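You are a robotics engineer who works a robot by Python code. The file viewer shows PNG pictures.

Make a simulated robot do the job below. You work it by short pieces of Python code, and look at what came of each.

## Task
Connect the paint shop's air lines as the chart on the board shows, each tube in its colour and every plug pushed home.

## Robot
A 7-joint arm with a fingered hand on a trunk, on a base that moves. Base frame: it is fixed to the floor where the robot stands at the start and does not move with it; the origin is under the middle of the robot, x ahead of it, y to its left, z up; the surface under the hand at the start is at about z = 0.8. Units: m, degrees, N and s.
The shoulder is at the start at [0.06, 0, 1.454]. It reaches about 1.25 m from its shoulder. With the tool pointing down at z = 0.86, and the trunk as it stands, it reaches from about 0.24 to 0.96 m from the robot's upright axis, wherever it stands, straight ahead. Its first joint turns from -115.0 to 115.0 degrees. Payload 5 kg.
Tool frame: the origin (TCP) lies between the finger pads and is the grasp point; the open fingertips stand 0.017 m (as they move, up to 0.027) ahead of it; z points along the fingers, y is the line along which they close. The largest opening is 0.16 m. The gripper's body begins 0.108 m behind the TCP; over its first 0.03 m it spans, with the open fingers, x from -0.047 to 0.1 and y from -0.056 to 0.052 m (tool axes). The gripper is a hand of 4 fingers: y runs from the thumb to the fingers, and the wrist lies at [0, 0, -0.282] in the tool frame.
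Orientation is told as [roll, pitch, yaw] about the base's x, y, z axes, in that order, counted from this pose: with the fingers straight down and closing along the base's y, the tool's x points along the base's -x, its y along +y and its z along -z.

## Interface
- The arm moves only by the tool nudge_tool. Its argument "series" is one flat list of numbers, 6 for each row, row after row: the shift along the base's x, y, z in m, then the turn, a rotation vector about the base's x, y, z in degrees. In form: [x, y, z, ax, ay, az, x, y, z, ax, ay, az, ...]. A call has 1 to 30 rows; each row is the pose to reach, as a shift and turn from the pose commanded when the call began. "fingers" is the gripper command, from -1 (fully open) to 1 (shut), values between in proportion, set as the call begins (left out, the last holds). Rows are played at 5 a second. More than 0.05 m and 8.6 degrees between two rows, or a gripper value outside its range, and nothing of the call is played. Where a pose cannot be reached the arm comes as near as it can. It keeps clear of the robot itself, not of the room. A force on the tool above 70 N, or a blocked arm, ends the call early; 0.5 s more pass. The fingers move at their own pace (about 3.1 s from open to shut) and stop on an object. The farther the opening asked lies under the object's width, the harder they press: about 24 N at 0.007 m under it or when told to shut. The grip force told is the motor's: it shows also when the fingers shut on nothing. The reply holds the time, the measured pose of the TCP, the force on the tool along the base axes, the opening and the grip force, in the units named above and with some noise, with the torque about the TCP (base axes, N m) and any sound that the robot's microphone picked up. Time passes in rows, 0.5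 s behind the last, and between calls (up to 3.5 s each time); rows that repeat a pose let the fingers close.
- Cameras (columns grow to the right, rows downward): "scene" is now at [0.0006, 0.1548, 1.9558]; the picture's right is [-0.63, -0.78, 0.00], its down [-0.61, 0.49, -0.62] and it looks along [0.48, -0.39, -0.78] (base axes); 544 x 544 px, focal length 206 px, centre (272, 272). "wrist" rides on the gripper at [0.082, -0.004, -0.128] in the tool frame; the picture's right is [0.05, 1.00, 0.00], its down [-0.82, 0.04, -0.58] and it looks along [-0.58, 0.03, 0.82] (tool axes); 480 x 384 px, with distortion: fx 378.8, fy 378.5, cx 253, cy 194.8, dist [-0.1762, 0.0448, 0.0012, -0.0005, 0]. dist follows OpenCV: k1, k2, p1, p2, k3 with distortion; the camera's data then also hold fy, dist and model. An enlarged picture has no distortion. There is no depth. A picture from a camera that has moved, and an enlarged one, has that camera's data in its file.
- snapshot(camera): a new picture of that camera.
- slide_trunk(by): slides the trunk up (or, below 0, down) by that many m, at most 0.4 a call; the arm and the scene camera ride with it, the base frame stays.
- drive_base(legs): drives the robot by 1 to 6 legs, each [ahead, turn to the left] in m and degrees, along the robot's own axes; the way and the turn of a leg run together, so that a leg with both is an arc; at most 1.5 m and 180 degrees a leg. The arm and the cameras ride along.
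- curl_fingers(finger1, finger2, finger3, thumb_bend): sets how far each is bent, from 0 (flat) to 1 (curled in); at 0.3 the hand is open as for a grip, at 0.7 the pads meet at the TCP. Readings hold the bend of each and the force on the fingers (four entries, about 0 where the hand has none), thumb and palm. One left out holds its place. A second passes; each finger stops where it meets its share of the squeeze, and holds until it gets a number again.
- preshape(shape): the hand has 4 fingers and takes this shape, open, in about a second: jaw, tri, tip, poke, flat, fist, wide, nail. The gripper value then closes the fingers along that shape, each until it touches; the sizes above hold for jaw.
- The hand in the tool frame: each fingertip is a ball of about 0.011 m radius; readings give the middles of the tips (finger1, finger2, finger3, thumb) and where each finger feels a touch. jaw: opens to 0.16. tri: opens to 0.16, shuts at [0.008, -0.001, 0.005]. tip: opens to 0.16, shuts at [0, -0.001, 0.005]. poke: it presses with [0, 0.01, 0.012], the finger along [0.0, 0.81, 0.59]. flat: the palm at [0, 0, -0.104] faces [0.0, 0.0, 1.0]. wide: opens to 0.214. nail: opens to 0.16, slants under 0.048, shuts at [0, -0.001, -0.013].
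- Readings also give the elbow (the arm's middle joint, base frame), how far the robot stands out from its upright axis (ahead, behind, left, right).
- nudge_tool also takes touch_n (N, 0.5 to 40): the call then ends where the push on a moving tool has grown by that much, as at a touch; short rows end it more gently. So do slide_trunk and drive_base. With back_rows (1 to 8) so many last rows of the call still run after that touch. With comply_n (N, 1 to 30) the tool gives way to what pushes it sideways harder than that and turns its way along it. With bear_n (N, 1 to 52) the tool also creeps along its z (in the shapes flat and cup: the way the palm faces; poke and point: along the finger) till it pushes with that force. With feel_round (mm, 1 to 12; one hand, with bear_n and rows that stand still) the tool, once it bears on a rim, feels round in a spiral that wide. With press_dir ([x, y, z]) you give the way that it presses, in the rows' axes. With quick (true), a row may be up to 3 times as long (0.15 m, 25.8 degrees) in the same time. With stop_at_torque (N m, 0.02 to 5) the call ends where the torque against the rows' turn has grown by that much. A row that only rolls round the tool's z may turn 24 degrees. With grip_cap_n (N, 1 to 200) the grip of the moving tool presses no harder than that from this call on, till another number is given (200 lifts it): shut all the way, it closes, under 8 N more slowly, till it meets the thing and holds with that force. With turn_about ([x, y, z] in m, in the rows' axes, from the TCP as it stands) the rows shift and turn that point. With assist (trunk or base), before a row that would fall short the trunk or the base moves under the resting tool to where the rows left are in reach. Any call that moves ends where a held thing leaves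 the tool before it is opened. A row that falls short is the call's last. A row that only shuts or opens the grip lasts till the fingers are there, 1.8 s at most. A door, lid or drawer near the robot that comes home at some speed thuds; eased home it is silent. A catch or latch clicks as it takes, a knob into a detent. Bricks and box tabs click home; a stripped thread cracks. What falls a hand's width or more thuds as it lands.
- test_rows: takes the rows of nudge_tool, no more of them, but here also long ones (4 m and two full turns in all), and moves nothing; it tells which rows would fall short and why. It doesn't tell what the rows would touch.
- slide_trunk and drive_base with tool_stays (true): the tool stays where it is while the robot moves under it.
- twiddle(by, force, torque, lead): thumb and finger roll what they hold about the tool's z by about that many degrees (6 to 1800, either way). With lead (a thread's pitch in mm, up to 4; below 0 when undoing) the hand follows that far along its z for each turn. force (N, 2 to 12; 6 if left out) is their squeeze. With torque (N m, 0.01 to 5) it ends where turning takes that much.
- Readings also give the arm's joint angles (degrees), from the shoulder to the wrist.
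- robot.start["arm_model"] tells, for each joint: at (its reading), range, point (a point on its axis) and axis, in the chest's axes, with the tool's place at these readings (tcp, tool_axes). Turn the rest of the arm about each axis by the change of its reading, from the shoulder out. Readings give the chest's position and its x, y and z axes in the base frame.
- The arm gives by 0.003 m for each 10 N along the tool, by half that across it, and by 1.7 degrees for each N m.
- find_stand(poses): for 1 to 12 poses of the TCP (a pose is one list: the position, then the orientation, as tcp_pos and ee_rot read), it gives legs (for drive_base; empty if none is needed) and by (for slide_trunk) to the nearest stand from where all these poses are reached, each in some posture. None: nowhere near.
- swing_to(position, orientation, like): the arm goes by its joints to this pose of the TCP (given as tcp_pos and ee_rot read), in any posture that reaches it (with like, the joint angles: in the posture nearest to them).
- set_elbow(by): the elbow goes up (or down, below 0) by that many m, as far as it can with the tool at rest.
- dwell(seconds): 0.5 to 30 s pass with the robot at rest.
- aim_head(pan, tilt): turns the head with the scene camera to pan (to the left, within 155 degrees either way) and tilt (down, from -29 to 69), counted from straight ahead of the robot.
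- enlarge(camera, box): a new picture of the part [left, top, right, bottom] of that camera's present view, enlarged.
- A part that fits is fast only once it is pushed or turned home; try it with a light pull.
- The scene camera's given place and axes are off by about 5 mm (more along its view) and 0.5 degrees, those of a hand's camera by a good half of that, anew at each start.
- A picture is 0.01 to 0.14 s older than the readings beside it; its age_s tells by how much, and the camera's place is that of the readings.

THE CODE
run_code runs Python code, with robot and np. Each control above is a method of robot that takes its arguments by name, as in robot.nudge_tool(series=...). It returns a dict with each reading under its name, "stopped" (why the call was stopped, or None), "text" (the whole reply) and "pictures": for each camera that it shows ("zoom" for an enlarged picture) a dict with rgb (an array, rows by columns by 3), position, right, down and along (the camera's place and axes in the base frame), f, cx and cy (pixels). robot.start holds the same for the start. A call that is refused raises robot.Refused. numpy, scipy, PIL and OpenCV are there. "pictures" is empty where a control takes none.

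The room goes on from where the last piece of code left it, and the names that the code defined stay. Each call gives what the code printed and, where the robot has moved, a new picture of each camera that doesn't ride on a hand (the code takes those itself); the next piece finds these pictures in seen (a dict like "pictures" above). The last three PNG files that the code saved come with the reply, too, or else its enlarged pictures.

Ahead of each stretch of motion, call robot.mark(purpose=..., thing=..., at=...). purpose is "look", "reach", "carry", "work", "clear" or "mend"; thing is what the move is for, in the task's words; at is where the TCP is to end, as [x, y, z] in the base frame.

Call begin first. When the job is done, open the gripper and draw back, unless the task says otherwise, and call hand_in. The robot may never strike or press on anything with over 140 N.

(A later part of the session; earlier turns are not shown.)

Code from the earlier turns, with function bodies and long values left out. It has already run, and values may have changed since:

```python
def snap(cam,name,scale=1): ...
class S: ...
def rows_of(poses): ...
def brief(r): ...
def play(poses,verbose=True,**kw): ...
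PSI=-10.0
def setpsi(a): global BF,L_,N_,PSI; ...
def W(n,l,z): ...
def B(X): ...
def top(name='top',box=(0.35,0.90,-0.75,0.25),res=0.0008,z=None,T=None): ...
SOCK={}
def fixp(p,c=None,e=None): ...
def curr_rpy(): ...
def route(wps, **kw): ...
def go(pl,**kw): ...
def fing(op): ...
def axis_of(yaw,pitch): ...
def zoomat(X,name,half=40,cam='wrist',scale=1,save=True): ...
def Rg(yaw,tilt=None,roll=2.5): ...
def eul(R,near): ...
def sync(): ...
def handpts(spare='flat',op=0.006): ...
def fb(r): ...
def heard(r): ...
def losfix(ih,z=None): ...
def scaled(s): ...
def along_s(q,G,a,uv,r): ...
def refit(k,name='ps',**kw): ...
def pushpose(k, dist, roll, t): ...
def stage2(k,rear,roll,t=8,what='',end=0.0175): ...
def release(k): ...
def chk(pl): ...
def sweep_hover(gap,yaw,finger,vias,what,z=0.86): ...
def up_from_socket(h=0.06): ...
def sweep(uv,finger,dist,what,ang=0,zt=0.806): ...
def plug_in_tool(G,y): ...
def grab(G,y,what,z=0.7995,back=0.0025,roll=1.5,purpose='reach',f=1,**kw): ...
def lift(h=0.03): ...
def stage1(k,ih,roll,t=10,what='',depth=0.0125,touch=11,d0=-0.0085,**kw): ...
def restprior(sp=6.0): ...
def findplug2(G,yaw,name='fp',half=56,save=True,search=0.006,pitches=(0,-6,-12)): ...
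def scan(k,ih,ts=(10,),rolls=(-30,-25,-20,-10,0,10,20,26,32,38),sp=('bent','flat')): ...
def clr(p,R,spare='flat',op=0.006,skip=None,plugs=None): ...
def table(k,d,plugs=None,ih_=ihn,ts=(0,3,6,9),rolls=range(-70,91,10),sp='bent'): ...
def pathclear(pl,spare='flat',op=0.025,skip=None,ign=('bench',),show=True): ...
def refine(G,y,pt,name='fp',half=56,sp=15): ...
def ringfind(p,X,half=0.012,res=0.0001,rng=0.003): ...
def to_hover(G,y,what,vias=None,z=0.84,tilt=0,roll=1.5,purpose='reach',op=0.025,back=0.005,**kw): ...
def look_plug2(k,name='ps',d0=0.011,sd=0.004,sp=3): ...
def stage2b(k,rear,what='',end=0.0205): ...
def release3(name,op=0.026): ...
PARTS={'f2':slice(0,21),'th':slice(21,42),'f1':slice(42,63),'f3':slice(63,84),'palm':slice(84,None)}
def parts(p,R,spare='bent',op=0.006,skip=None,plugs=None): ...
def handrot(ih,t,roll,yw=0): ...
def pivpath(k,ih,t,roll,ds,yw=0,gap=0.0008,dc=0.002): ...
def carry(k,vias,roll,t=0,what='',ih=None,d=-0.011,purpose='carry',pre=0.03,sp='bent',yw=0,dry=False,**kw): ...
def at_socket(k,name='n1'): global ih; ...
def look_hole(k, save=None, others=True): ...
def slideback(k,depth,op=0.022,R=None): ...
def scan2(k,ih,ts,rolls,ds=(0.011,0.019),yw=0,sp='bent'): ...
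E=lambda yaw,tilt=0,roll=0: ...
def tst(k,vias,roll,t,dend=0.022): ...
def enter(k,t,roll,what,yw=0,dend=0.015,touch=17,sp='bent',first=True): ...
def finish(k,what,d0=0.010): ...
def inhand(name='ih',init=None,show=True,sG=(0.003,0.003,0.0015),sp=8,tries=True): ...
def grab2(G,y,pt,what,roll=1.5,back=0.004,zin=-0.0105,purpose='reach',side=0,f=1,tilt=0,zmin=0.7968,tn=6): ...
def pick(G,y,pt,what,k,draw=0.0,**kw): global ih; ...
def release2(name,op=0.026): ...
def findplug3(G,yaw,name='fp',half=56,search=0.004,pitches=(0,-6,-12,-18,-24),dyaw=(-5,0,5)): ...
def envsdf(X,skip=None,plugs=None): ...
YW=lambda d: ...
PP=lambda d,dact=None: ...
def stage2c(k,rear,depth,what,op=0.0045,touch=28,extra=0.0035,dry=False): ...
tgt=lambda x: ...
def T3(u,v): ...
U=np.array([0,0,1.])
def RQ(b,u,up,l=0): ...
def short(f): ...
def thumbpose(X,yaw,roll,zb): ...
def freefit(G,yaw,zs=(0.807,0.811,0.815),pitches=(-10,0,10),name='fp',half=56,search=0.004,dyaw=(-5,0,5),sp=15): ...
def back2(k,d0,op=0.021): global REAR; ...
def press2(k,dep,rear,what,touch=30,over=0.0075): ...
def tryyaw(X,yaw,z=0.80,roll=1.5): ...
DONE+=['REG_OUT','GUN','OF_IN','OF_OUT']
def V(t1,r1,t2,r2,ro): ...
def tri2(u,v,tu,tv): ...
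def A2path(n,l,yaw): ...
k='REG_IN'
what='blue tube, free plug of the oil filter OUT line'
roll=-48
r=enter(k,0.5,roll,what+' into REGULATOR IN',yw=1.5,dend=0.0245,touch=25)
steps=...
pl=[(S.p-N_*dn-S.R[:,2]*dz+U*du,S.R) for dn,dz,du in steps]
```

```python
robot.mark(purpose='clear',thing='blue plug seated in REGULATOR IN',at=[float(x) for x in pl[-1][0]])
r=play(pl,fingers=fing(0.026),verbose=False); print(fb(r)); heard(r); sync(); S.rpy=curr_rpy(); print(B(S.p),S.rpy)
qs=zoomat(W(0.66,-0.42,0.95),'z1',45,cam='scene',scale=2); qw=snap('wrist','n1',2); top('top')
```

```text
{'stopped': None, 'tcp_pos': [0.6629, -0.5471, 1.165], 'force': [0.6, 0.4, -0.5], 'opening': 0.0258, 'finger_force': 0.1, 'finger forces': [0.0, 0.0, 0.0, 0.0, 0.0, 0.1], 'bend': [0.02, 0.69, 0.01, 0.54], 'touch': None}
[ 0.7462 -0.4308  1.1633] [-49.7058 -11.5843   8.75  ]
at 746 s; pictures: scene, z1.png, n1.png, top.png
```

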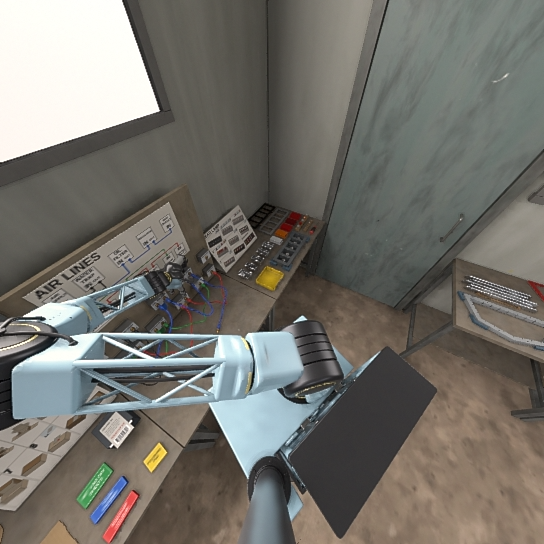

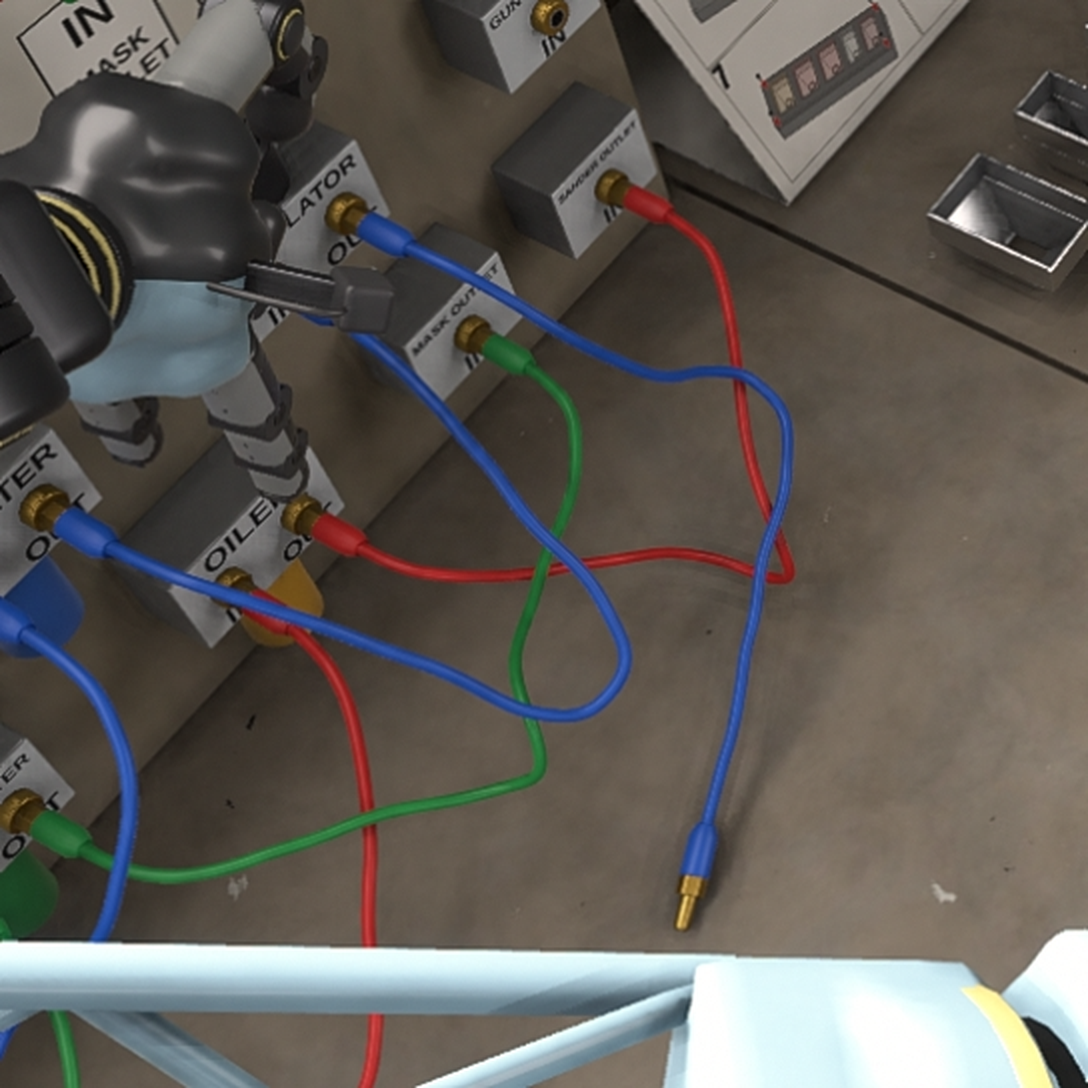

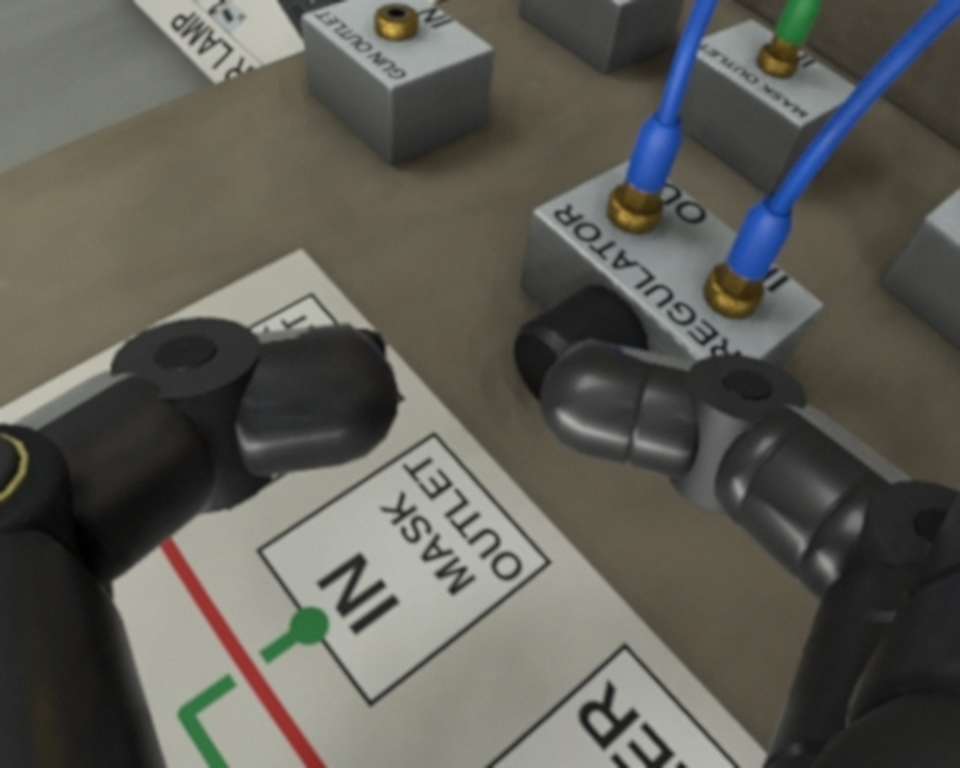

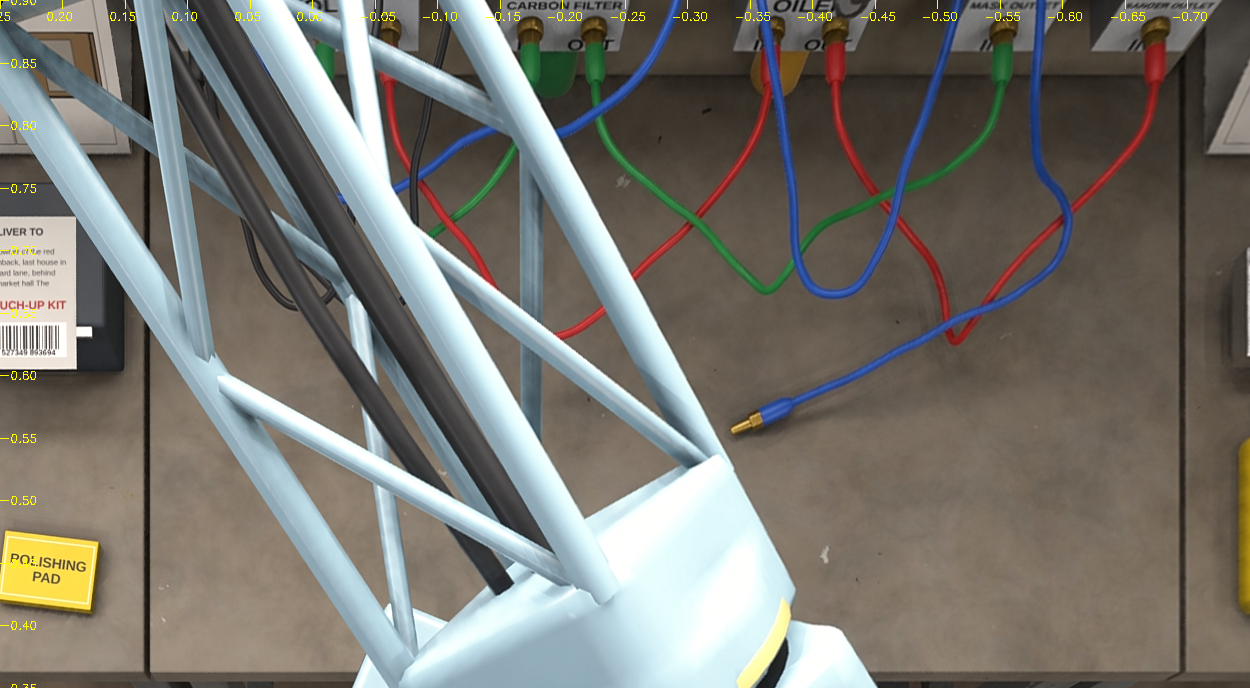

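```python
k='GUN'; what='blue tube, free plug of the regulator OUT line'
cam=B(np.array(fixp(qs)['position'])) if isinstance(qs,dict) else None; print(cam)
def rayz(u,v,z):
    g=B(T3(u,v)); return cam+(g-cam)*(z-cam[2])/(g[2]-cam[2])
blueA=np.array([rayz(*a) for a in [(768,30,1.03),(785,150,1.012),(793,225,0.998),(803,272,0.987),(830,294,0.98),(868,277,0.984),(897,190,1.0),(930,90,1.02),(952,0,1.035)]]); print(blueA)
green=np.array([rayz(*a) for a in [(597,90,0.9),(610,150,0.9),(700,220,0.9),(740,268,0.9),(765,291,0.9),(790,270,0.9),(810,240,0.9),(880,195,0.9),(970,160,0.9),(1000,90,0.9)]]); print(green)
print({kk:B(v).round(3) for kk,v in SOCK.items() if kk in('CF_OUT','MASK','GUN','SAND')})
print(PARTS); X,rr=handpts('flat',0.025); print(np.c_[X,rr].round(3))
```

```text
[ 0.0586 -0.0799  1.9512]
[[ 0.7168 -0.309   1.03  ]
 [ 0.6508 -0.3246  1.012 ]
 [ 0.6097 -0.3336  0.998 ]
 [ 0.5844 -0.3433  0.987 ]
 [ 0.5732 -0.3635  0.98  ]
 [ 0.5826 -0.3881  0.984 ]
 [ 0.6318 -0.4023  1.    ]
 [ 0.6849 -0.417   1.02  ]
 [ 0.7325 -0.4256  1.035 ]]
[[ 0.7656 -0.2156  0.9   ]
 [ 0.7215 -0.2252  0.9   ]
 [ 0.67   -0.2913  0.9   ]
 [ 0.6347 -0.3207  0.9   ]
 [ 0.6178 -0.3391  0.9   ]
 [ 0.6333 -0.3575  0.9   ]
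 [ 0.6553 -0.3722  0.9   ]
 [ 0.6884 -0.4237  0.9   ]
 [ 0.7141 -0.4898  0.9   ]
 [ 0.7656 -0.5119  0.9   ]]
{'GUN': array([ 0.795, -0.619,  1.049]), 'CF_OUT': array([ 0.795, -0.211,  0.914]), 'MASK': array([ 0.795, -0.508,  0.914]), 'SAND': array([ 0.795, -0.618,  0.914])}
{'f2': slice(0, 21, None), 'th': slice(21, 42, None), 'f1': slice(42, 63, None), 'f3': slice(63, 84, None), 'palm': slice(84, None, None)}
[[ 0.     0.021 -0.012  0.011]
 [ 0.     0.025 -0.013  0.011]
 [ 0.     0.029 -0.014  0.011]
 [ 0.     0.033 -0.015  0.011]
 [ 0.     0.037 -0.016  0.011]
 [ 0.     0.041 -0.017  0.011]
 [ 0.     0.046 -0.018  0.011]
 [ 0.     0.046 -0.018  0.011]
 [ 0.     0.048 -0.024  0.011]
 [ 0.     0.051 -0.03   0.011]
 [ 0.     0.054 -0.036  0.011]
 [ 0.     0.056 -0.041  0.011]
 [ 0.     0.059 -0.047  0.011]
 [ 0.     0.062 -0.053  0.011]
 [ 0.     0.062 -0.053  0.011]
 [ 0.     0.058 -0.062  0.011]
 [ 0.     0.054 -0.07   0.011]
 [ 0.     0.051 -0.078  0.011]
 [ 0.     0.047 -0.087  0.011]
 [ 0.     0.044 -0.095  0.011]
 [ 0.     0.04  -0.104  0.011]
 [ 0.    -0.027 -0.014  0.012]
 [ 0.    -0.031 -0.014  0.012]
 [ 0.    -0.035 -0.015  0.012]
 [ 0.    -0.039 -0.015  0.012]
 [ 0.    -0.043 -0.016  0.012]
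 [ 0.    -0.047 -0.016  0.012]
 [ 0.    -0.052 -0.017  0.012]
 [ 0.    -0.052 -0.017  0.012]
 [ 0.    -0.056 -0.022  0.012]
 [ 0.    -0.06  -0.027  0.012]
 [ 0.    -0.064 -0.032  0.012]
 [ 0.    -0.068 -0.036  0.012]
 [ 0.    -0.072 -0.041  0.012]
 [ 0.    -0.076 -0.046  0.012]
 [ 0.    -0.076 -0.046  0.014]
 [ 0.    -0.07  -0.056  0.014]
 [ 0.    -0.064 -0.065  0.014]
 [ 0.    -0.059 -0.075  0.014]
 [ 0.    -0.053 -0.085  0.014]
 [ 0.    -0.048 -0.094  0.014]
 [ 0.    -0.042 -0.104  0.014]
 [ 0.03   0.125 -0.015  0.01 ]
 [ 0.03   0.122 -0.018  0.01 ]
 [ 0.03   0.119 -0.021  0.01 ]
 [ 0.03   0.116 -0.024  0.01 ]
 [ 0.03   0.113 -0.027  0.01 ]
 [ 0.03   0.11  -0.03   0.01 ]
 [ 0.03   0.107 -0.033  0.01 ]
 [ 0.03   0.107 -0.033  0.01 ]
 [ 0.03   0.102 -0.038  0.01 ]
 [ 0.03   0.098 -0.042  0.01 ]
 [ 0.03   0.093 -0.047  0.01 ]
 [ 0.03   0.088 -0.052  0.01 ]
 [ 0.03   0.084 -0.056  0.01 ]
 [ 0.03   0.079 -0.061  0.01 ]
 [ 0.03   0.079 -0.061  0.01 ]
 [ 0.03   0.073 -0.068  0.01 ]
 [ 0.03   0.066 -0.075  0.01 ]
 [ 0.03   0.06  -0.082  0.01 ]
 [ 0.03   0.053 -0.09   0.01 ]
 [ 0.03   0.047 -0.097  0.01 ]
 [ 0.03   0.04  -0.104  0.01 ]
 [-0.03   0.125 -0.015  0.01 ]
 [-0.03   0.122 -0.018  0.01 ]
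 [-0.03   0.119 -0.021  0.01 ]
 [-0.03   0.116 -0.024  0.01 ]
 [-0.03   0.113 -0.027  0.01 ]
 [-0.03   0.11  -0.03   0.01 ]
 [-0.03   0.107 -0.033  0.01 ]
 [-0.03   0.107 -0.033  0.01 ]
 [-0.03   0.102 -0.038  0.01 ]
 [-0.03   0.098 -0.042  0.01 ]
 [-0.03   0.093 -0.047  0.01 ]
 [-0.03   0.088 -0.052  0.01 ]
 [-0.03   0.084 -0.056  0.01 ]
 [-0.03   0.079 -0.061  0.01 ]
 [-0.03   0.079 -0.061  0.01 ]
 [-0.03   0.073 -0.068  0.01 ]
 [-0.03   0.066 -0.075  0.01 ]
 [-0.03   0.06  -0.082  0.01 ]
 [-0.03   0.053 -0.09   0.01 ]
 [-0.03   0.047 -0.097  0.01 ]
 [-0.03   0.04  -0.104  0.01 ]
 [-0.035 -0.044 -0.116  0.012]
 [-0.035 -0.044 -0.129  0.012]
 [-0.035 -0.044 -0.142  0.012]
 [-0.035 -0.044 -0.155  0.012]
 [-0.035 -0.03  -0.116  0.012]
 [-0.035 -0.03  -0.129  0.012]
 [-0.035 -0.03  -0.142  0.012]
 [-0.035 -0.03  -0.155  0.012]
 [-0.035 -0.016 -0.116  0.012]
 [-0.035 -0.016 -0.129  0.012]
 [-0.035 -0.016 -0.142  0.012]
 [-0.035 -0.016 -0.155  0.012]
 [-0.035 -0.002 -0.116  0.012]
 [-0.035 -0.002 -0.129  0.012]
 [-0.035 -0.002 -0.142  0.012]
 [-0.035 -0.002 -0.155  0.012]
 [-0.035  0.012 -0.116  0.012]
 [-0.035  0.012 -0.129  0.012]
 [-0.035  0.012 -0.142  0.012]
 [-0.035  0.012 -0.155  0.012]
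 [-0.035  0.026 -0.116  0.012]
 [-0.035  0.026 -0.129  0.012]
 [-0.035  0.026 -0.142  0.012]
 [-0.035  0.026 -0.155  0.012]
 [-0.035  0.04  -0.116  0.012]
 [-0.035  0.04  -0.129  0.012]
 [-0.035  0.04  -0.142  0.012]
 [-0.035  0.04  -0.155  0.012]
 [ 0.035 -0.044 -0.116  0.012]
 [ 0.035 -0.044 -0.129  0.012]
 [ 0.035 -0.044 -0.142  0.012]
 [ 0.035 -0.044 -0.155  0.012]
 [ 0.035 -0.03  -0.116  0.012]
 [ 0.035 -0.03  -0.129  0.012]
 [ 0.035 -0.03  -0.142  0.012]
 [ 0.035 -0.03  -0.155  0.012]
 [ 0.035 -0.016 -0.116  0.012]
 [ 0.035 -0.016 -0.129  0.012]
 [ 0.035 -0.016 -0.142  0.012]
 [ 0.035 -0.016 -0.155  0.012]
 [ 0.035 -0.002 -0.116  0.012]
 [ 0.035 -0.002 -0.129  0.012]
 [ 0.035 -0.002 -0.142  0.012]
 [ 0.035 -0.002 -0.155  0.012]
 [ 0.035  0.012 -0.116  0.012]
 [ 0.035  0.012 -0.129  0.012]
 [ 0.035  0.012 -0.142  0.012]
 [ 0.035  0.012 -0.155  0.012]
 [ 0.035  0.026 -0.116  0.012]
 [ 0.035  0.026 -0.129  0.012]
 [ 0.035  0.026 -0.142  0.012]
 [ 0.035  0.026 -0.155  0.012]
 [ 0.035  0.04  -0.116  0.012]
 [ 0.035  0.04  -0.129  0.012]
 [ 0.035  0.04  -0.142  0.012]
 [ 0.035  0.04  -0.155  0.012]
 [ 0.088 -0.03  -0.12   0.012]
 [ 0.088  0.    -0.12   0.012]
 [ 0.088  0.03  -0.12   0.012]
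 [ 0.     0.    -0.19   0.04 ]
 [ 0.     0.    -0.22   0.04 ]
 [ 0.     0.    -0.282  0.06 ]]
at 746 s; pictures: none, as the robot has not moved
```

```python
def dens(Pn,n=8): return np.concatenate([np.linspace(a,b,n,endpoint=False) for a,b in zip(Pn[:-1],Pn[1:])]+[Pn[-1:]])
LO={'blueA':np.array([W(*a) for a in dens(blueA)]),'green':np.array([W(*a) for a in dens(green)])}
def loopclr(p,R,sp='flat',op=0.025):
    X,rr=handpts(sp,op); X=np.r_[X,[[0.06,0,-0.165],[0.075,0,-0.15],[0.085,0,-0.135],[0,0,-0.14],[0,0,-0.165]]]; rr=np.r_[rr,[0.012,0.012,0.017,0.04,0.04]]
    Xw=p+X@R.T; s={}
    for nm,L in LO.items():
        d=np.linalg.norm(Xw[:,None]-L[None],axis=2)-rr[:,None]-0.003; i=np.unravel_index(d.argmin(),d.shape); s[nm]=(round(d.min()*1000),X[i[0]].round(2).tolist())
    s['bench']=round(((Xw[:,2]-rr)[42:84].min()-0.8003)*1000)
    return s
Gb=rayz(775,410,0.817); print(Gb, rayz(731,432,0.804), rayz(792,403,0.825))
G=W(*Gb); y=PSI-247
for tl in (0,12,24,32):
    for ro in (2,-4,-8):
        R=Rg(y,tl,ro); p=G-R@np.array([-0.004,-0.0018,-0.0105]); print(tl,ro,B(p).round(3),loopclr(p,R))
```

```text
[ 0.5676 -0.3675  0.817 ] [ 0.5558 -0.3355  0.804 ] [ 0.5695 -0.3789  0.825 ]
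0 2 [ 0.567 -0.372  0.807] {'blueA': (-33, [0.0, 0.0, -0.16]), 'green': (-6, [0.0, -0.05, -0.09]), 'bench': 15}
0 -4 [ 0.568 -0.372  0.806] {'blueA': (-21, [0.0, 0.0, -0.16]), 'green': (-2, [0.0, -0.05, -0.08]), 'bench': 2}
0 -8 [ 0.569 -0.371  0.806] {'blueA': (-11, [0.0, 0.0, -0.16]), 'green': (0, [0.0, -0.06, -0.08]), 'bench': -7}
12 2 [ 0.568 -0.374  0.808] {'blueA': (-16, [0.0, 0.0, -0.16]), 'green': (-6, [0.0, -0.05, -0.09]), 'bench': 10}
12 -4 [ 0.569 -0.374  0.807] {'blueA': (-8, [0.0, 0.0, -0.16]), 'green': (-3, [0.0, -0.05, -0.08]), 'bench': -4}
12 -8 [ 0.57  -0.373  0.807] {'blueA': (-3, [0.04, -0.03, -0.16]), 'green': (-1, [0.0, -0.06, -0.08]), 'bench': -12}
24 2 [ 0.569 -0.376  0.809] {'blueA': (-9, [0.06, 0.0, -0.16]), 'green': (8, [0.0, -0.05, -0.08]), 'bench': 4}
24 -4 [ 0.57  -0.375  0.809] {'blueA': (5, [0.08, 0.0, -0.15]), 'green': (8, [0.0, -0.06, -0.08]), 'bench': -9}
24 -8 [ 0.57  -0.375  0.809] {'blueA': (4, [0.04, -0.04, -0.16]), 'green': (7, [0.0, -0.06, -0.08]), 'bench': -18}
32 2 [ 0.569 -0.377  0.81 ] {'blueA': (-8, [0.08, 0.0, -0.15]), 'green': (17, [0.04, -0.04, -0.12]), 'bench': 1}
32 -4 [ 0.57  -0.376  0.81 ] {'blueA': (2, [0.08, 0.0, -0.14]), 'green': (16, [0.0, -0.06, -0.08]), 'bench': -13}
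32 -8 [ 0.57  -0.376  0.81 ] {'blueA': (7, [0.09, -0.03, -0.12]), 'green': (15, [0.0, -0.06, -0.08]), 'bench': -21}
at 746 s; pictures: none, as the robot has not moved
```

```python
sync(); TL,RO=22,1.5
def Bpath(yaw):
    y=PSI+yaw; R=Rg(y,TL,RO); e=eul(R,y); pg=G-R@np.array([-0.004,-0.0018,-0.0105]); side=axis_of(y+90,0)
    hov=pg+U*0.028+side*0.006+axis_of(y,0)*0.006
    there=[(W(0.66,-0.42,1.17),E(-5,-5,-25)),(W(0.53,-0.38,1.14),E(-95,0,0)),(W(0.47,-0.36,1.05),E(-200,8,2)),(W(0.48,-0.37,0.90),E(yaw+4,TL-2,RO)),(pg+side*0.06+U*0.036,e),(hov,e)]
    return there,pg,e,R
there,pg,e,R=Bpath(-247)
pl=route(there,step=0.042,astep=8.3,blend=0.025); print(len(pl)); print(chk(pl+[(pg,R)])); pathclear(pl)
for p_,R_ in pl[::2]+pl[-3:]+[(pg,R)]: print(B(p_).round(3),loopclr(p_,R_))
ihh=(np.array([-0.004,-0.0018,-0.0105]),0,-2.0)
scan2(k,ihh,(0,3),(-45,-40,-30,-20,0,20,30,40))
```

```text
37
would fall short: row 20, 21, 22, 23 (row 20: joint 4 at its end (1 is at the shoulder); short by 0.008 m and 152.0 degrees; another posture of the arm reaches the last pose; with assist the robot looks for a place from which the rows are in reach)
fingertips at the last pose, as now bent (base frame): [[0.383, -0.512, 0.837], [0.473, -0.462, 0.82], [0.367, -0.458, 0.815], [0.521, -0.45, 0.821]]
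False
clear 33 46 61 77 82 83 84 87 92 98 103 106 110 112 118 124 125 120 120 125 135 147 161 178 198 219 220 221 215 206 197 193 189 166 143 109 98 plugOF_OUT
[ 0.734 -0.429  1.164] {'blueA': (47, [0.03, 0.12, -0.02]), 'green': (174, [0.03, 0.12, -0.02]), 'bench': 269}
[ 0.688 -0.423  1.168] {'blueA': (73, [-0.03, 0.12, -0.02]), 'green': (196, [0.03, 0.12, -0.02]), 'bench': 298}
[ 0.651 -0.417  1.168] {'blueA': (92, [-0.03, 0.12, -0.02]), 'green': (217, [0.03, 0.12, -0.02]), 'bench': 319}
[ 0.628 -0.41   1.163] {'blueA': (95, [-0.03, 0.12, -0.02]), 'green': (221, [0.03, 0.12, -0.02]), 'bench': 324}
[ 0.605 -0.403  1.157] {'blueA': (101, [-0.03, 0.12, -0.02]), 'green': (226, [0.03, 0.12, -0.02]), 'bench': 328}
[ 0.582 -0.396  1.152] {'blueA': (108, [0.03, 0.12, -0.02]), 'green': (231, [0.03, 0.12, -0.02]), 'bench': 333}
[ 0.559 -0.389  1.147] {'blueA': (114, [0.03, 0.12, -0.02]), 'green': (237, [0.03, 0.12, -0.02]), 'bench': 338}
[ 0.537 -0.382  1.142] {'blueA': (121, [-0.03, 0.12, -0.02]), 'green': (241, [0.03, 0.12, -0.02]), 'bench': 343}
[ 0.523 -0.378  1.13 ] {'blueA': (121, [0.03, 0.12, -0.02]), 'green': (233, [0.03, 0.12, -0.02]), 'bench': 334}
[ 0.514 -0.375  1.116] {'blueA': (110, [0.03, 0.12, -0.02]), 'green': (224, [0.03, 0.12, -0.02]), 'bench': 320}
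[ 0.504 -0.371  1.102] {'blueA': (114, [0.03, 0.12, -0.02]), 'green': (221, [0.03, 0.12, -0.02]), 'bench': 306}
[ 0.495 -0.368  1.088] {'blueA': (127, [0.0, 0.02, -0.01]), 'green': (222, [0.0, 0.02, -0.01]), 'bench': 292}
[ 0.486 -0.365  1.073] {'blueA': (124, [0.0, 0.02, -0.01]), 'green': (216, [0.0, -0.03, -0.01]), 'bench': 278}
[ 0.476 -0.362  1.059] {'blueA': (120, [0.0, -0.03, -0.01]), 'green': (206, [0.0, -0.03, -0.01]), 'bench': 264}
[ 0.471 -0.361  1.03 ] {'blueA': (98, [0.0, -0.05, -0.02]), 'green': (179, [0.0, -0.05, -0.02]), 'bench': 234}
[ 0.475 -0.365  0.974] {'blueA': (63, [0.0, -0.05, -0.02]), 'green': (128, [0.0, -0.05, -0.02]), 'bench': 175}
[ 0.479 -0.369  0.918] {'blueA': (45, [0.0, -0.08, -0.05]), 'green': (86, [0.0, -0.06, -0.03]), 'bench': 115}
[ 0.512 -0.393  0.852] {'blueA': (9, [0.04, -0.04, -0.12]), 'green': (26, [0.0, -0.08, -0.05]), 'bench': 47}
[ 0.561 -0.372  0.837] {'blueA': (-8, [0.04, -0.03, -0.14]), 'green': (-2, [0.0, -0.06, -0.07]), 'bench': 32}
[ 0.512 -0.393  0.852] {'blueA': (9, [0.04, -0.04, -0.12]), 'green': (26, [0.0, -0.08, -0.05]), 'bench': 47}
[ 0.548 -0.379  0.839] {'blueA': (-10, [0.04, -0.04, -0.14]), 'green': (1, [0.0, -0.07, -0.06]), 'bench': 34}
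[ 0.561 -0.372  0.837] {'blueA': (-8, [0.04, -0.03, -0.14]), 'green': (-2, [0.0, -0.06, -0.07]), 'bench': 32}
[ 0.569 -0.375  0.809] {'blueA': (-10, [0.06, 0.0, -0.16]), 'green': (6, [0.0, -0.05, -0.08]), 'bench': 4}
GUN t 0 -45:11/9 -40:17/9 -30:17/9 -20:17/9 0:13/9 20:14/9 30:17/9 40:17/9
GUN t 3 -45:13/9 -40:17/9 -30:17/9 -20:17/9 0:13/9 20:14/9 30:17/9 40:17/9
at 746 s; pictures: scene
```

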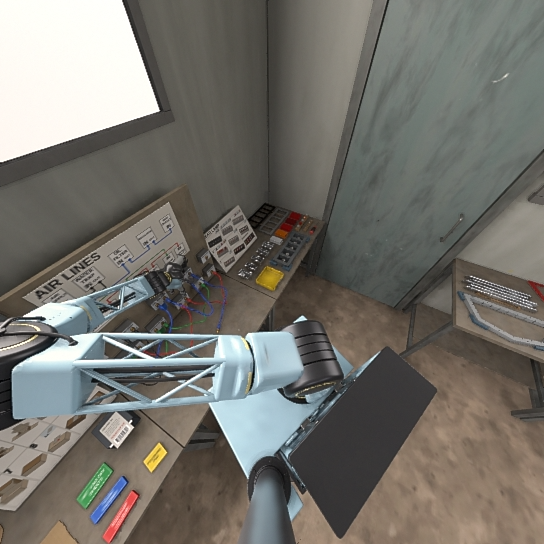

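```python
def Bpath(yaw,n=0.51,l=-0.44):
    y=PSI+yaw; R=Rg(y,TL,RO); e=eul(R,y); pg=G-R@np.array([-0.004,-0.0018,-0.0105]); side=axis_of(y+90,0)
    hov=pg+U*0.028+side*0.006+axis_of(y,0)*0.006
    there=[(W(0.67,-0.43,1.16),E(-5,-5,-25)),(W(0.56,l,1.12),E(-95,0,0)),(W(n,l,1.05),E(-185,0,2)),(W(n-0.02,l+0.02,0.93),E(yaw+10,TL-10,RO)),(pg+side*0.065+U*0.038,e),(hov,e)]
    return there,pg,e,R
def backB(yaw,pg,e,roll,n=0.50,l=-0.44):
    side=axis_of(PSI+yaw+90,0)
    return [(pg+U*0.03+side*0.07,e),(W(n-0.01,l,0.92),E(yaw+25,8,RO)),(W(n,l-0.06,1.01),E(-150,-15,2)),(W(0.54,-0.59,1.06),E(-75,-15,0)),(W(0.64,-0.625,1.07),E(-15,-10,roll*0.7))]
for n,l in [(0.51,-0.44),(0.50,-0.47)]:
    there,pg,e,R=Bpath(-247,n,l)
    pl=route(there,step=0.042,astep=8.3,blend=0.025); print(n,l,len(pl),chk(pl+[(pg,R)]))
    for roll in (-25,25):
        p1,R1=pivpath(k,ihh,1,roll,[0.022])[0]; bk=backB(-247,pg,e,roll)
        wp=there+[(pg,e)]+bk+[(p1,eul(R1,PSI))]
        pl=route(wp,step=0.2,astep=24,blend=0.0); 
        idx=np.linspace(0,len(pl)-1,30).astype(int)
        try: print(roll,len(pl),robot.test_rows(series=rows_of([pl[i] for i in idx]))['text'].split('\n')[0])
        except Exception as ex: print(ex)
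```

```text
would fall short: row 20, 21, 22 (row 20: the arm would meet the robot's body; short by 0.001 m and 23.0 degrees; another posture of the arm reaches the last pose; with assist the robot looks for a place from which the rows are in reach)
fingertips at the last pose, as now bent (base frame): [[0.383, -0.512, 0.837], [0.473, -0.462, 0.82], [0.367, -0.458, 0.815], [0.521, -0.45, 0.821]]
0.51 -0.44 37 False
-25 25 would fall short: row 11, 12 (row 11: the arm would meet the robot's body; short by 0.002 m and 27.0 degrees; another posture of the arm reaches the last pose; with assist the robot looks for a place from which the rows are in reach)
25 25 would fall short: row 11, 12, 20 (row 11: the arm would meet the robot's body; short by 0.002 m and 24.0 degrees; another posture of the arm reaches the last pose; with assist the robot looks for a place from which the rows are in reach)
would fall short: row 20, 21 (row 20: the arm would meet the robot's body; short by 0.001 m and 32.0 degrees; another posture of the arm reaches the last pose; with assist the robot looks for a place from which the rows are in reach)
fingertips at the last pose, as now bent (base frame): [[0.383, -0.512, 0.837], [0.473, -0.462, 0.82], [0.367, -0.458, 0.815], [0.521, -0.45, 0.821]]
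0.5 -0.47 38 False
-25 25 would fall short: row 11, 12 (row 11: the arm would meet the robot's body; short by 0.002 m and 31.0 degrees; another posture of the arm reaches the last pose; with assist the robot looks for a place from which the rows are in reach)
25 25 would fall short: row 11, 12, 20 (row 11: the arm would meet the robot's body; short by 0.002 m and 28.0 degrees; another posture of the arm reaches the last pose; with assist the robot looks for a place from which the rows are in reach)
at 746 s; pictures: scene
```

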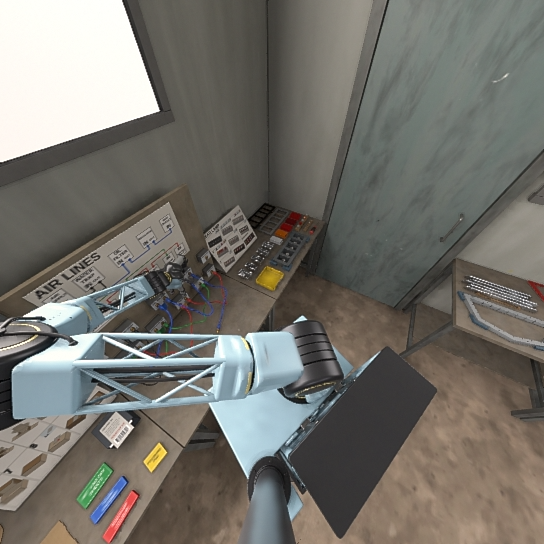

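```python
def Bpath(yaw,l=-0.36,tm=-15,z2=0.92,y2=-205,t2=-5,n=0.485):
    y=PSI+yaw; R=Rg(y,TL,RO); e=eul(R,y); pg=G-R@np.array([-0.004,-0.0018,-0.0105]); side=axis_of(y+90,0)
    hov=pg+U*0.028+side*0.006+axis_of(y,0)*0.006
    there=[(W(0.66,-0.43,1.15),E(-5,-12,-30)),(W(0.53,-0.41,1.10),E(-75,tm,-8)),(W(n,l,1.01),E(-150,tm,2)),(W(n,l,z2),E(y2,t2,2)),(pg+side*0.07+U*0.04,e),(hov,e)]
    return there,pg,e,R
def T1(wp):
    pl=route(wp,step=0.042,astep=8.3,blend=0.025); idx=np.linspace(0,len(pl)-1,min(30,len(pl))).astype(int)
    return len(pl),robot.test_rows(series=rows_of([pl[i] for i in idx]))['text'].split('\n')[0][:150]
for kw in [dict(),dict(l=-0.40),dict(l=-0.33),dict(tm=-22,l=-0.38),dict(l=-0.38,z2=0.9,y2=-195,t2=-10)]:
    there,pg,e,R=Bpath(-247,**kw); print(kw,T1(there+[(pg,e)]))
```

```text
{} (37, 'every row is in reach')
{'l': -0.4} (37, 'every row is in reach')
{'l': -0.33} (37, 'every row is in reach')
{'tm': -22, 'l': -0.38} (37, 'every row is in reach')
{'l': -0.38, 'z2': 0.9, 'y2': -195, 't2': -10} (37, 'every row is in reach')
at 746 s; pictures: scene
```

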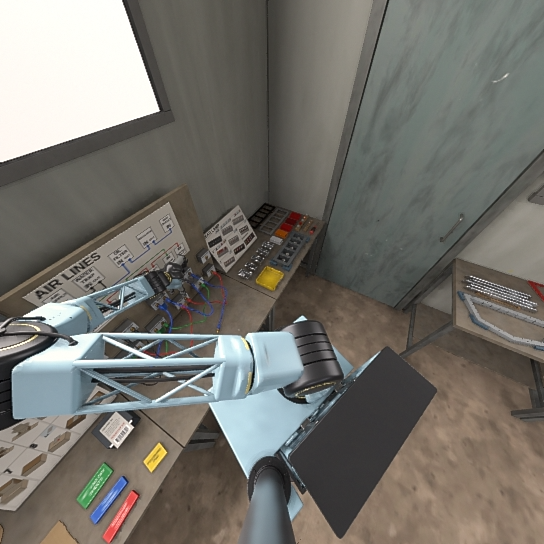

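```python
def LC(pl):
    c=[loopclr(p_,R_) for p_,R_ in pl]; print(' '.join('%d/%d'%(x['blueA'][0],x['green'][0]) for x in c))
for kw in [dict(l=-0.40),dict(l=-0.40,n=0.47,z2=0.93,y2=-215,t2=0),dict(l=-0.42,n=0.475,z2=0.93,y2=-215,t2=0)]:
    there,pg,e,R=Bpath(-247,**kw); print(kw,T1(there+[(pg,e)])); LC(route(there,step=0.042,astep=8.3,blend=0.025)[18:])
def backB(yaw,pg,e,roll,n=0.48,l=-0.44):
    side=axis_of(PSI+yaw+90,0)
    return [(pg+U*0.035+side*0.075,e),(W(n,l,0.92),E(-210,-3,2)),(W(n+0.005,l-0.06,1.0),E(-150,-15,2)),(W(0.53,-0.59,1.06),E(-75,-15,0)),(W(0.64,-0.625,1.07),E(-15,-12,roll*0.7))]
for roll in (-25,0,25):
    p1,R1=pivpath(k,ihh,1,roll,[0.022])[0]; bk=backB(-247,pg,e,roll)
    wp=there+[(pg,e)]+bk+[(p1,eul(R1,PSI))]
    pl=route(wp,step=0.2,astep=24,blend=0.0)
    print(roll,len(pl),robot.test_rows(series=rows_of(pl[:30]))['text'].split('\n')[0])
```

```text
{'l': -0.4} (37, 'every row is in reach')
58/148 70/153 80/161 82/167 76/158 66/148 59/135 49/123 38/111 32/100 33/86 32/73 27/61 23/50 20/42 8/28 -11/1 -8/-2
{'l': -0.4, 'n': 0.47, 'z2': 0.93, 'y2': -215, 't2': 0} (37, "would fall short: row 21 (row 21: the arm would meet the robot's body; short by 0.0 m and 11.0 degrees; another posture of the arm reaches the last po")
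62/153 75/160 85/170 92/180 88/174 82/166 78/155 72/144 65/134 61/124 51/114 42/97 37/78 34/61 24/46 8/28 -11/1 -8/-2
{'l': -0.42, 'n': 0.475, 'z2': 0.93, 'y2': -215, 't2': 0} (37, "would fall short: row 21 (row 21: the arm would meet the robot's body; short by 0.001 m and 15.0 degrees; another posture of the arm reaches the last ")
73/155 87/162 97/172 93/182 88/175 83/164 77/153 70/143 60/133 50/123 41/111 34/95 32/77 32/60 24/46 8/28 -11/1 -8/-2
-25 25 would fall short: row 9, 10, 22, 23, 24, 25 (row 9: the arm would meet the robot's body; short by 0.001 m and 14.0 degrees; another posture of the arm reaches the last pose; with assist the robot looks for a place from which the rows are in reach)
0 25 every row is in reach
25 25 would fall short: row 9 (row 9: the arm would meet the robot's body; short by 0.001 m and 11.0 degrees; another posture of the arm reaches the last pose; with assist the robot looks for a place from which the rows are in reach)
at 746 s; pictures: scene
```

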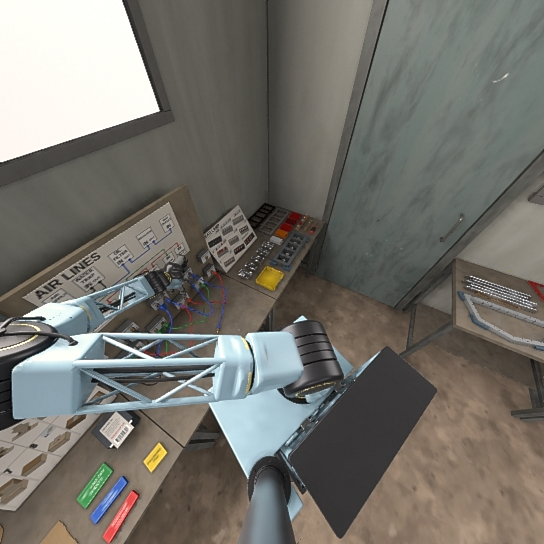

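```python
there,pg,e,R=Bpath(-247,l=-0.385,tm=-19)
pl=route(there[:-1],step=0.042,astep=8.3,blend=0.025); LC(pl); 
if pathclear(pl)>0.002 and chk(pl):
    robot.mark(purpose='reach',thing=what,at=[float(x) for x in pg])
    r=go(pl,fingers=fing(0.025),verbose=False); print(len(pl),brief(r)); heard(r); sync()
    zoomat(W(0.56,-0.39,0.92),'z1',45,cam='scene',scale=2); snap('wrist','n1',2)
```

```text
45/170 52/172 60/178 65/181 65/180 66/179 66/178 64/177 62/176 61/176 62/175 63/174 63/167 61/160 48/153 38/148 35/144 38/142 47/143 58/147 66/154 71/161 69/157 59/147 52/137 48/125 41/113 30/102 27/90 29/77 27/64 22/53 19/43 18/38 17/37
clear 32 42 54 60 60 62 67 73 83 86 85 87 85 86 88 85 88 96 109 124 133 135 130 126 126 132 135 135 139 145 153 160 159 153 151 plugOF_OUT
35 {'stopped': None, 'clock': 754.1, 'tcp_pos': [0.4287, -0.4781, 0.848], 'ee_rot': [1.9, 22.3, 104.4], 'force': [-0.7, 0.3, 0.8], 'moment': [0.0, -0.05, 0.02], 'opening': 0.0258, 'finger_force': 0.1, 'joint angles': [-50.3, 82.3, -32.6, 122.9, 154.7, 24.3, 22.5]}
at 754 s; pictures: scene, z1.png, n1.png
```

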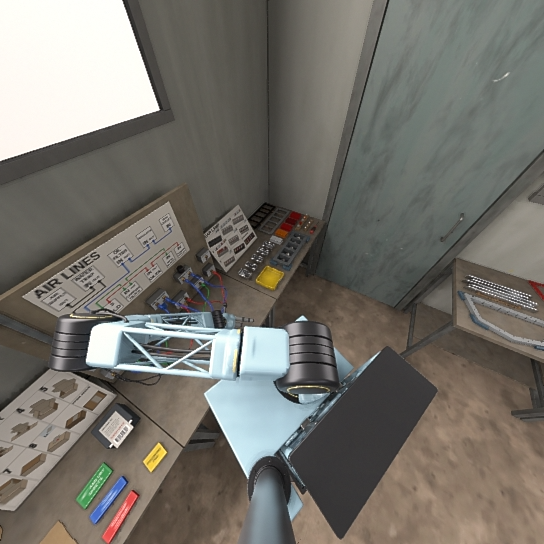

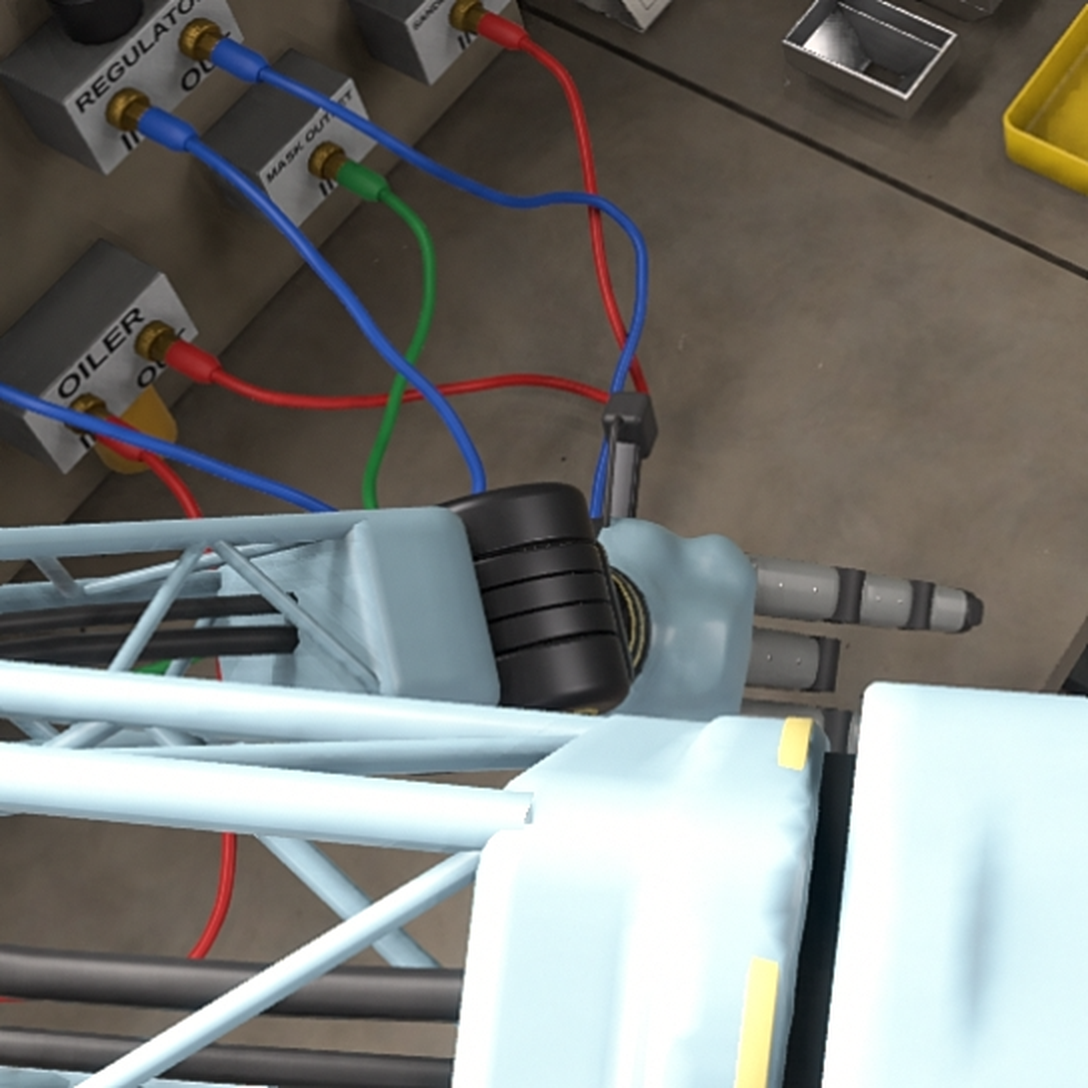

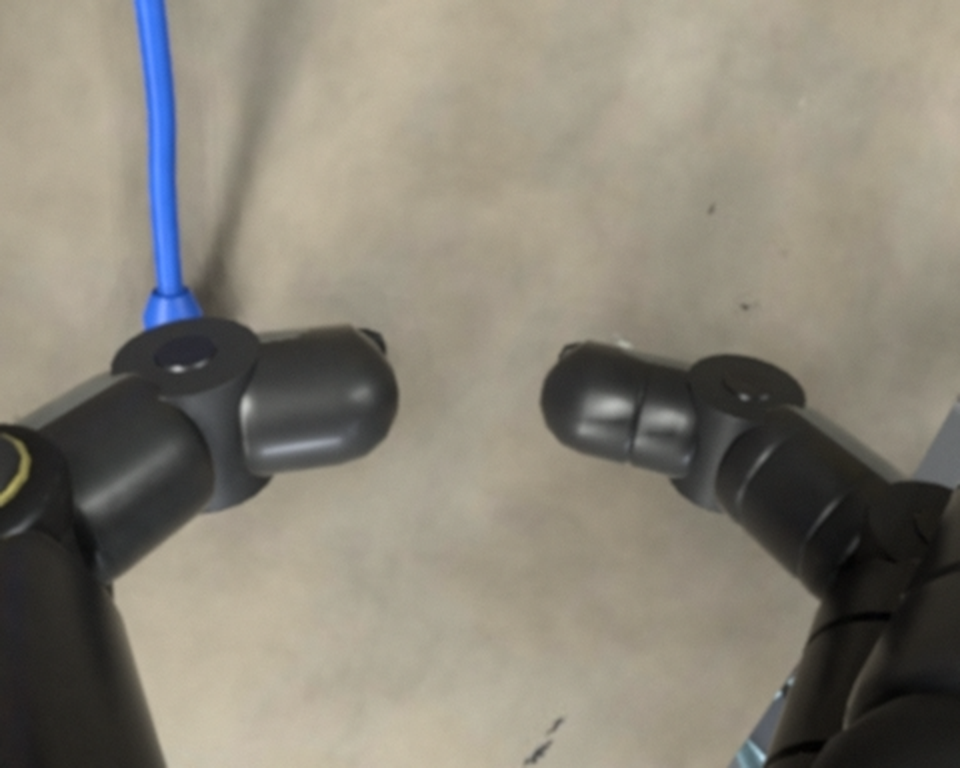

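```python
pl=route(there[-1:],step=0.018); pl=pl; print(len(pl)); LC(pl)
if chk(pl+[(pg,R)]):
    r=go(pl,verbose=False); print(brief(r)); heard(r); sync()
    snap('wrist','n1',2)
    G2,y2,pt2=findplug3(G,PSI-247,search=0.006,pitches=(-12,-18,-24,-30))
```

```text
5
11/30 -1/16 -8/6 -8/0 -8/-2
{'stopped': None, 'clock': 755.8, 'tcp_pos': [0.4903, -0.4582, 0.8384], 'ee_rot': [1.8, 22.3, 104.5], 'force': [0.3, 0.1, -0.7], 'moment': [-0.03, -0.02, -0.03], 'opening': 0.0258, 'finger_force': 0.0, 'joint angles': [-52.2, 82.5, -32.6, 115.5, 144.3, 17.4, 35.3]}
plug [ 0.5687 -0.3648  0.8141] yaw -249.8 pitch -17.5 inl 0.97 score 56
at 756 s; pictures: scene, n1.png, fp.png
```

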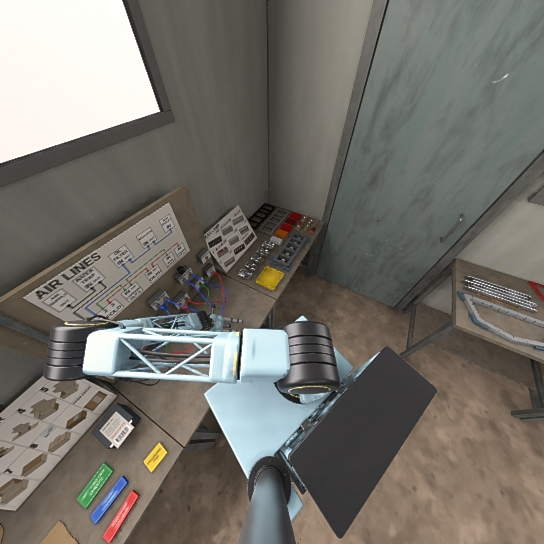

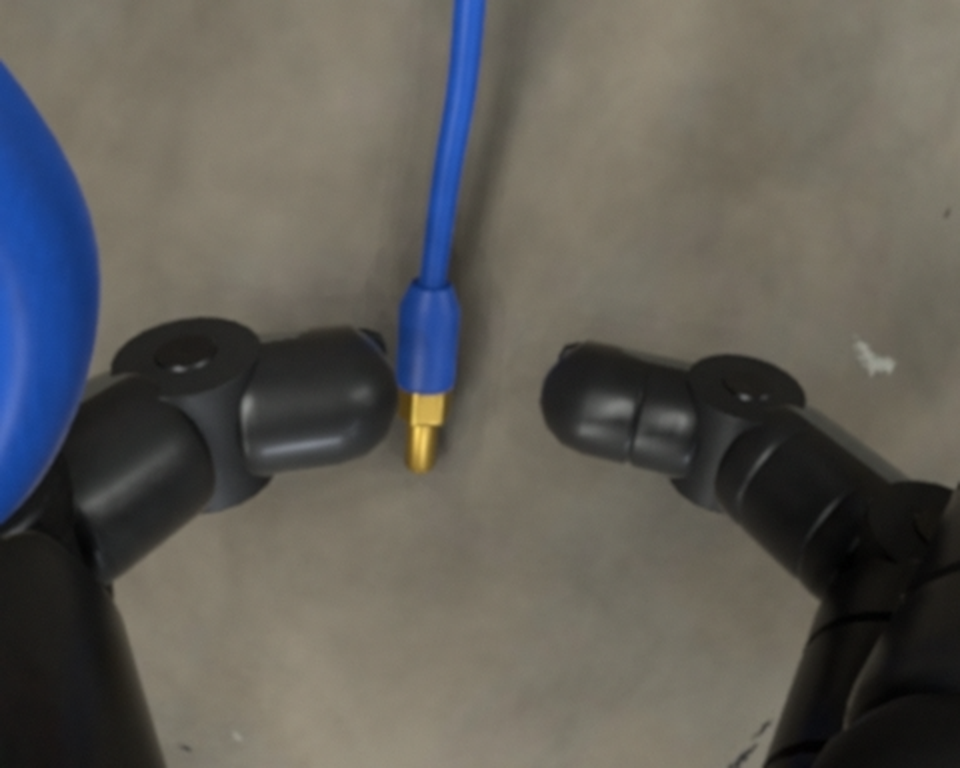

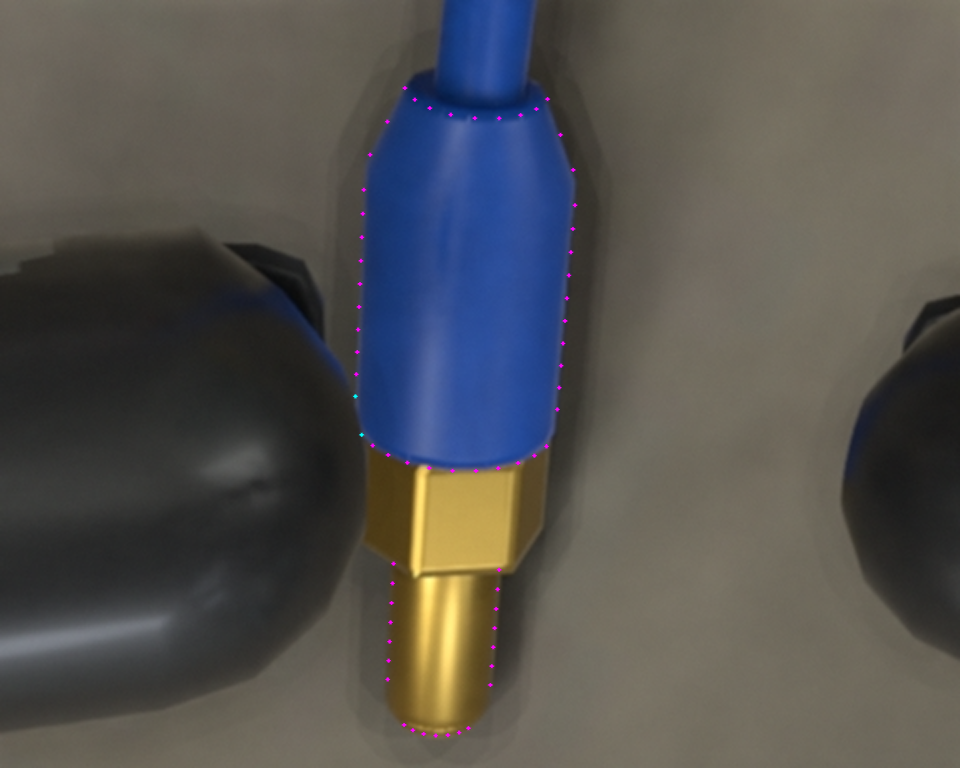

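```python
Rq=Rg(y2,16,2.5); pq=G2-Rq@np.array([-0.004,-0.0018,-0.0105]); print(B(pq),loopclr(pq,Rq))
G,y,pt=G2,y2,pt2
ok=pick(G,y,pt,what,k,roll=2.5,tilt=16); snap('wrist','n1',2); print(S.last['joint angles'])
```

```text
[ 0.569  -0.3719  0.8052] {'blueA': (-12, [0.06, 0.0, -0.16]), 'green': (-2, [0.0, -0.05, -0.09]), 'bench': 6}
{'stopped': None, 'tcp_pos': [0.499, -0.4627, 0.808], 'force': [0.1, 0.7, -1.0], 'opening': 0.025, 'finger_force': 0.0, 'finger forces': [0.0, 0.0, 0.0, 0.0, 0.1, 0.0], 'bend': [0.02, 0.69, 0.01, 0.55], 'touch': None}
plug in tool [ -6.2  -2.3 -10.7]
{'stopped': None, 'tcp_pos': [0.4989, -0.4627, 0.8078], 'force': [-0.1, 0.0, 0.1], 'opening': 0.0077, 'finger_force': 24.4, 'finger forces': [0.0, 15.7, 0.1, 0.0, 17.2, 0.0], 'bend': [0.08, 0.74, 0.05, 0.58], 'touch': [None, [0.0, 0.0055, -0.0087], None, [-0.0007, -0.0079, -0.0124]]}
expected in hand [ -6.1  -2.3 -10.9] [-0.6 -1.8]
in hand G [ -5.6  -2.1 -10.8] yaw -0.6 pitch -2.5 inl 0.97 score 34 scale 0.987
{'stopped': None, 'tcp_pos': [0.4985, -0.4631, 0.832], 'force': [-0.5, -0.1, -0.6], 'opening': 0.0059, 'finger_force': 23.7, 'finger forces': [0.0, 18.1, 0.1, 0.1, 19.4, 0.1], 'bend': [0.18, 0.74, 0.24, 0.59], 'touch': [None, [0.0001, 0.0054, -0.0109], None, [0.0002, -0.0088, -0.0105]]}
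in hand G [ -6.1  -2.  -10. ] yaw -0.6 pitch -2.2 inl 0.97 score 33 scale 0.987
good grip
[-39.0, 77.0, -24.0, 111.7, 133.9, 10.4, 36.3]
at 760 s; pictures: scene, ih.png, n1.png
```

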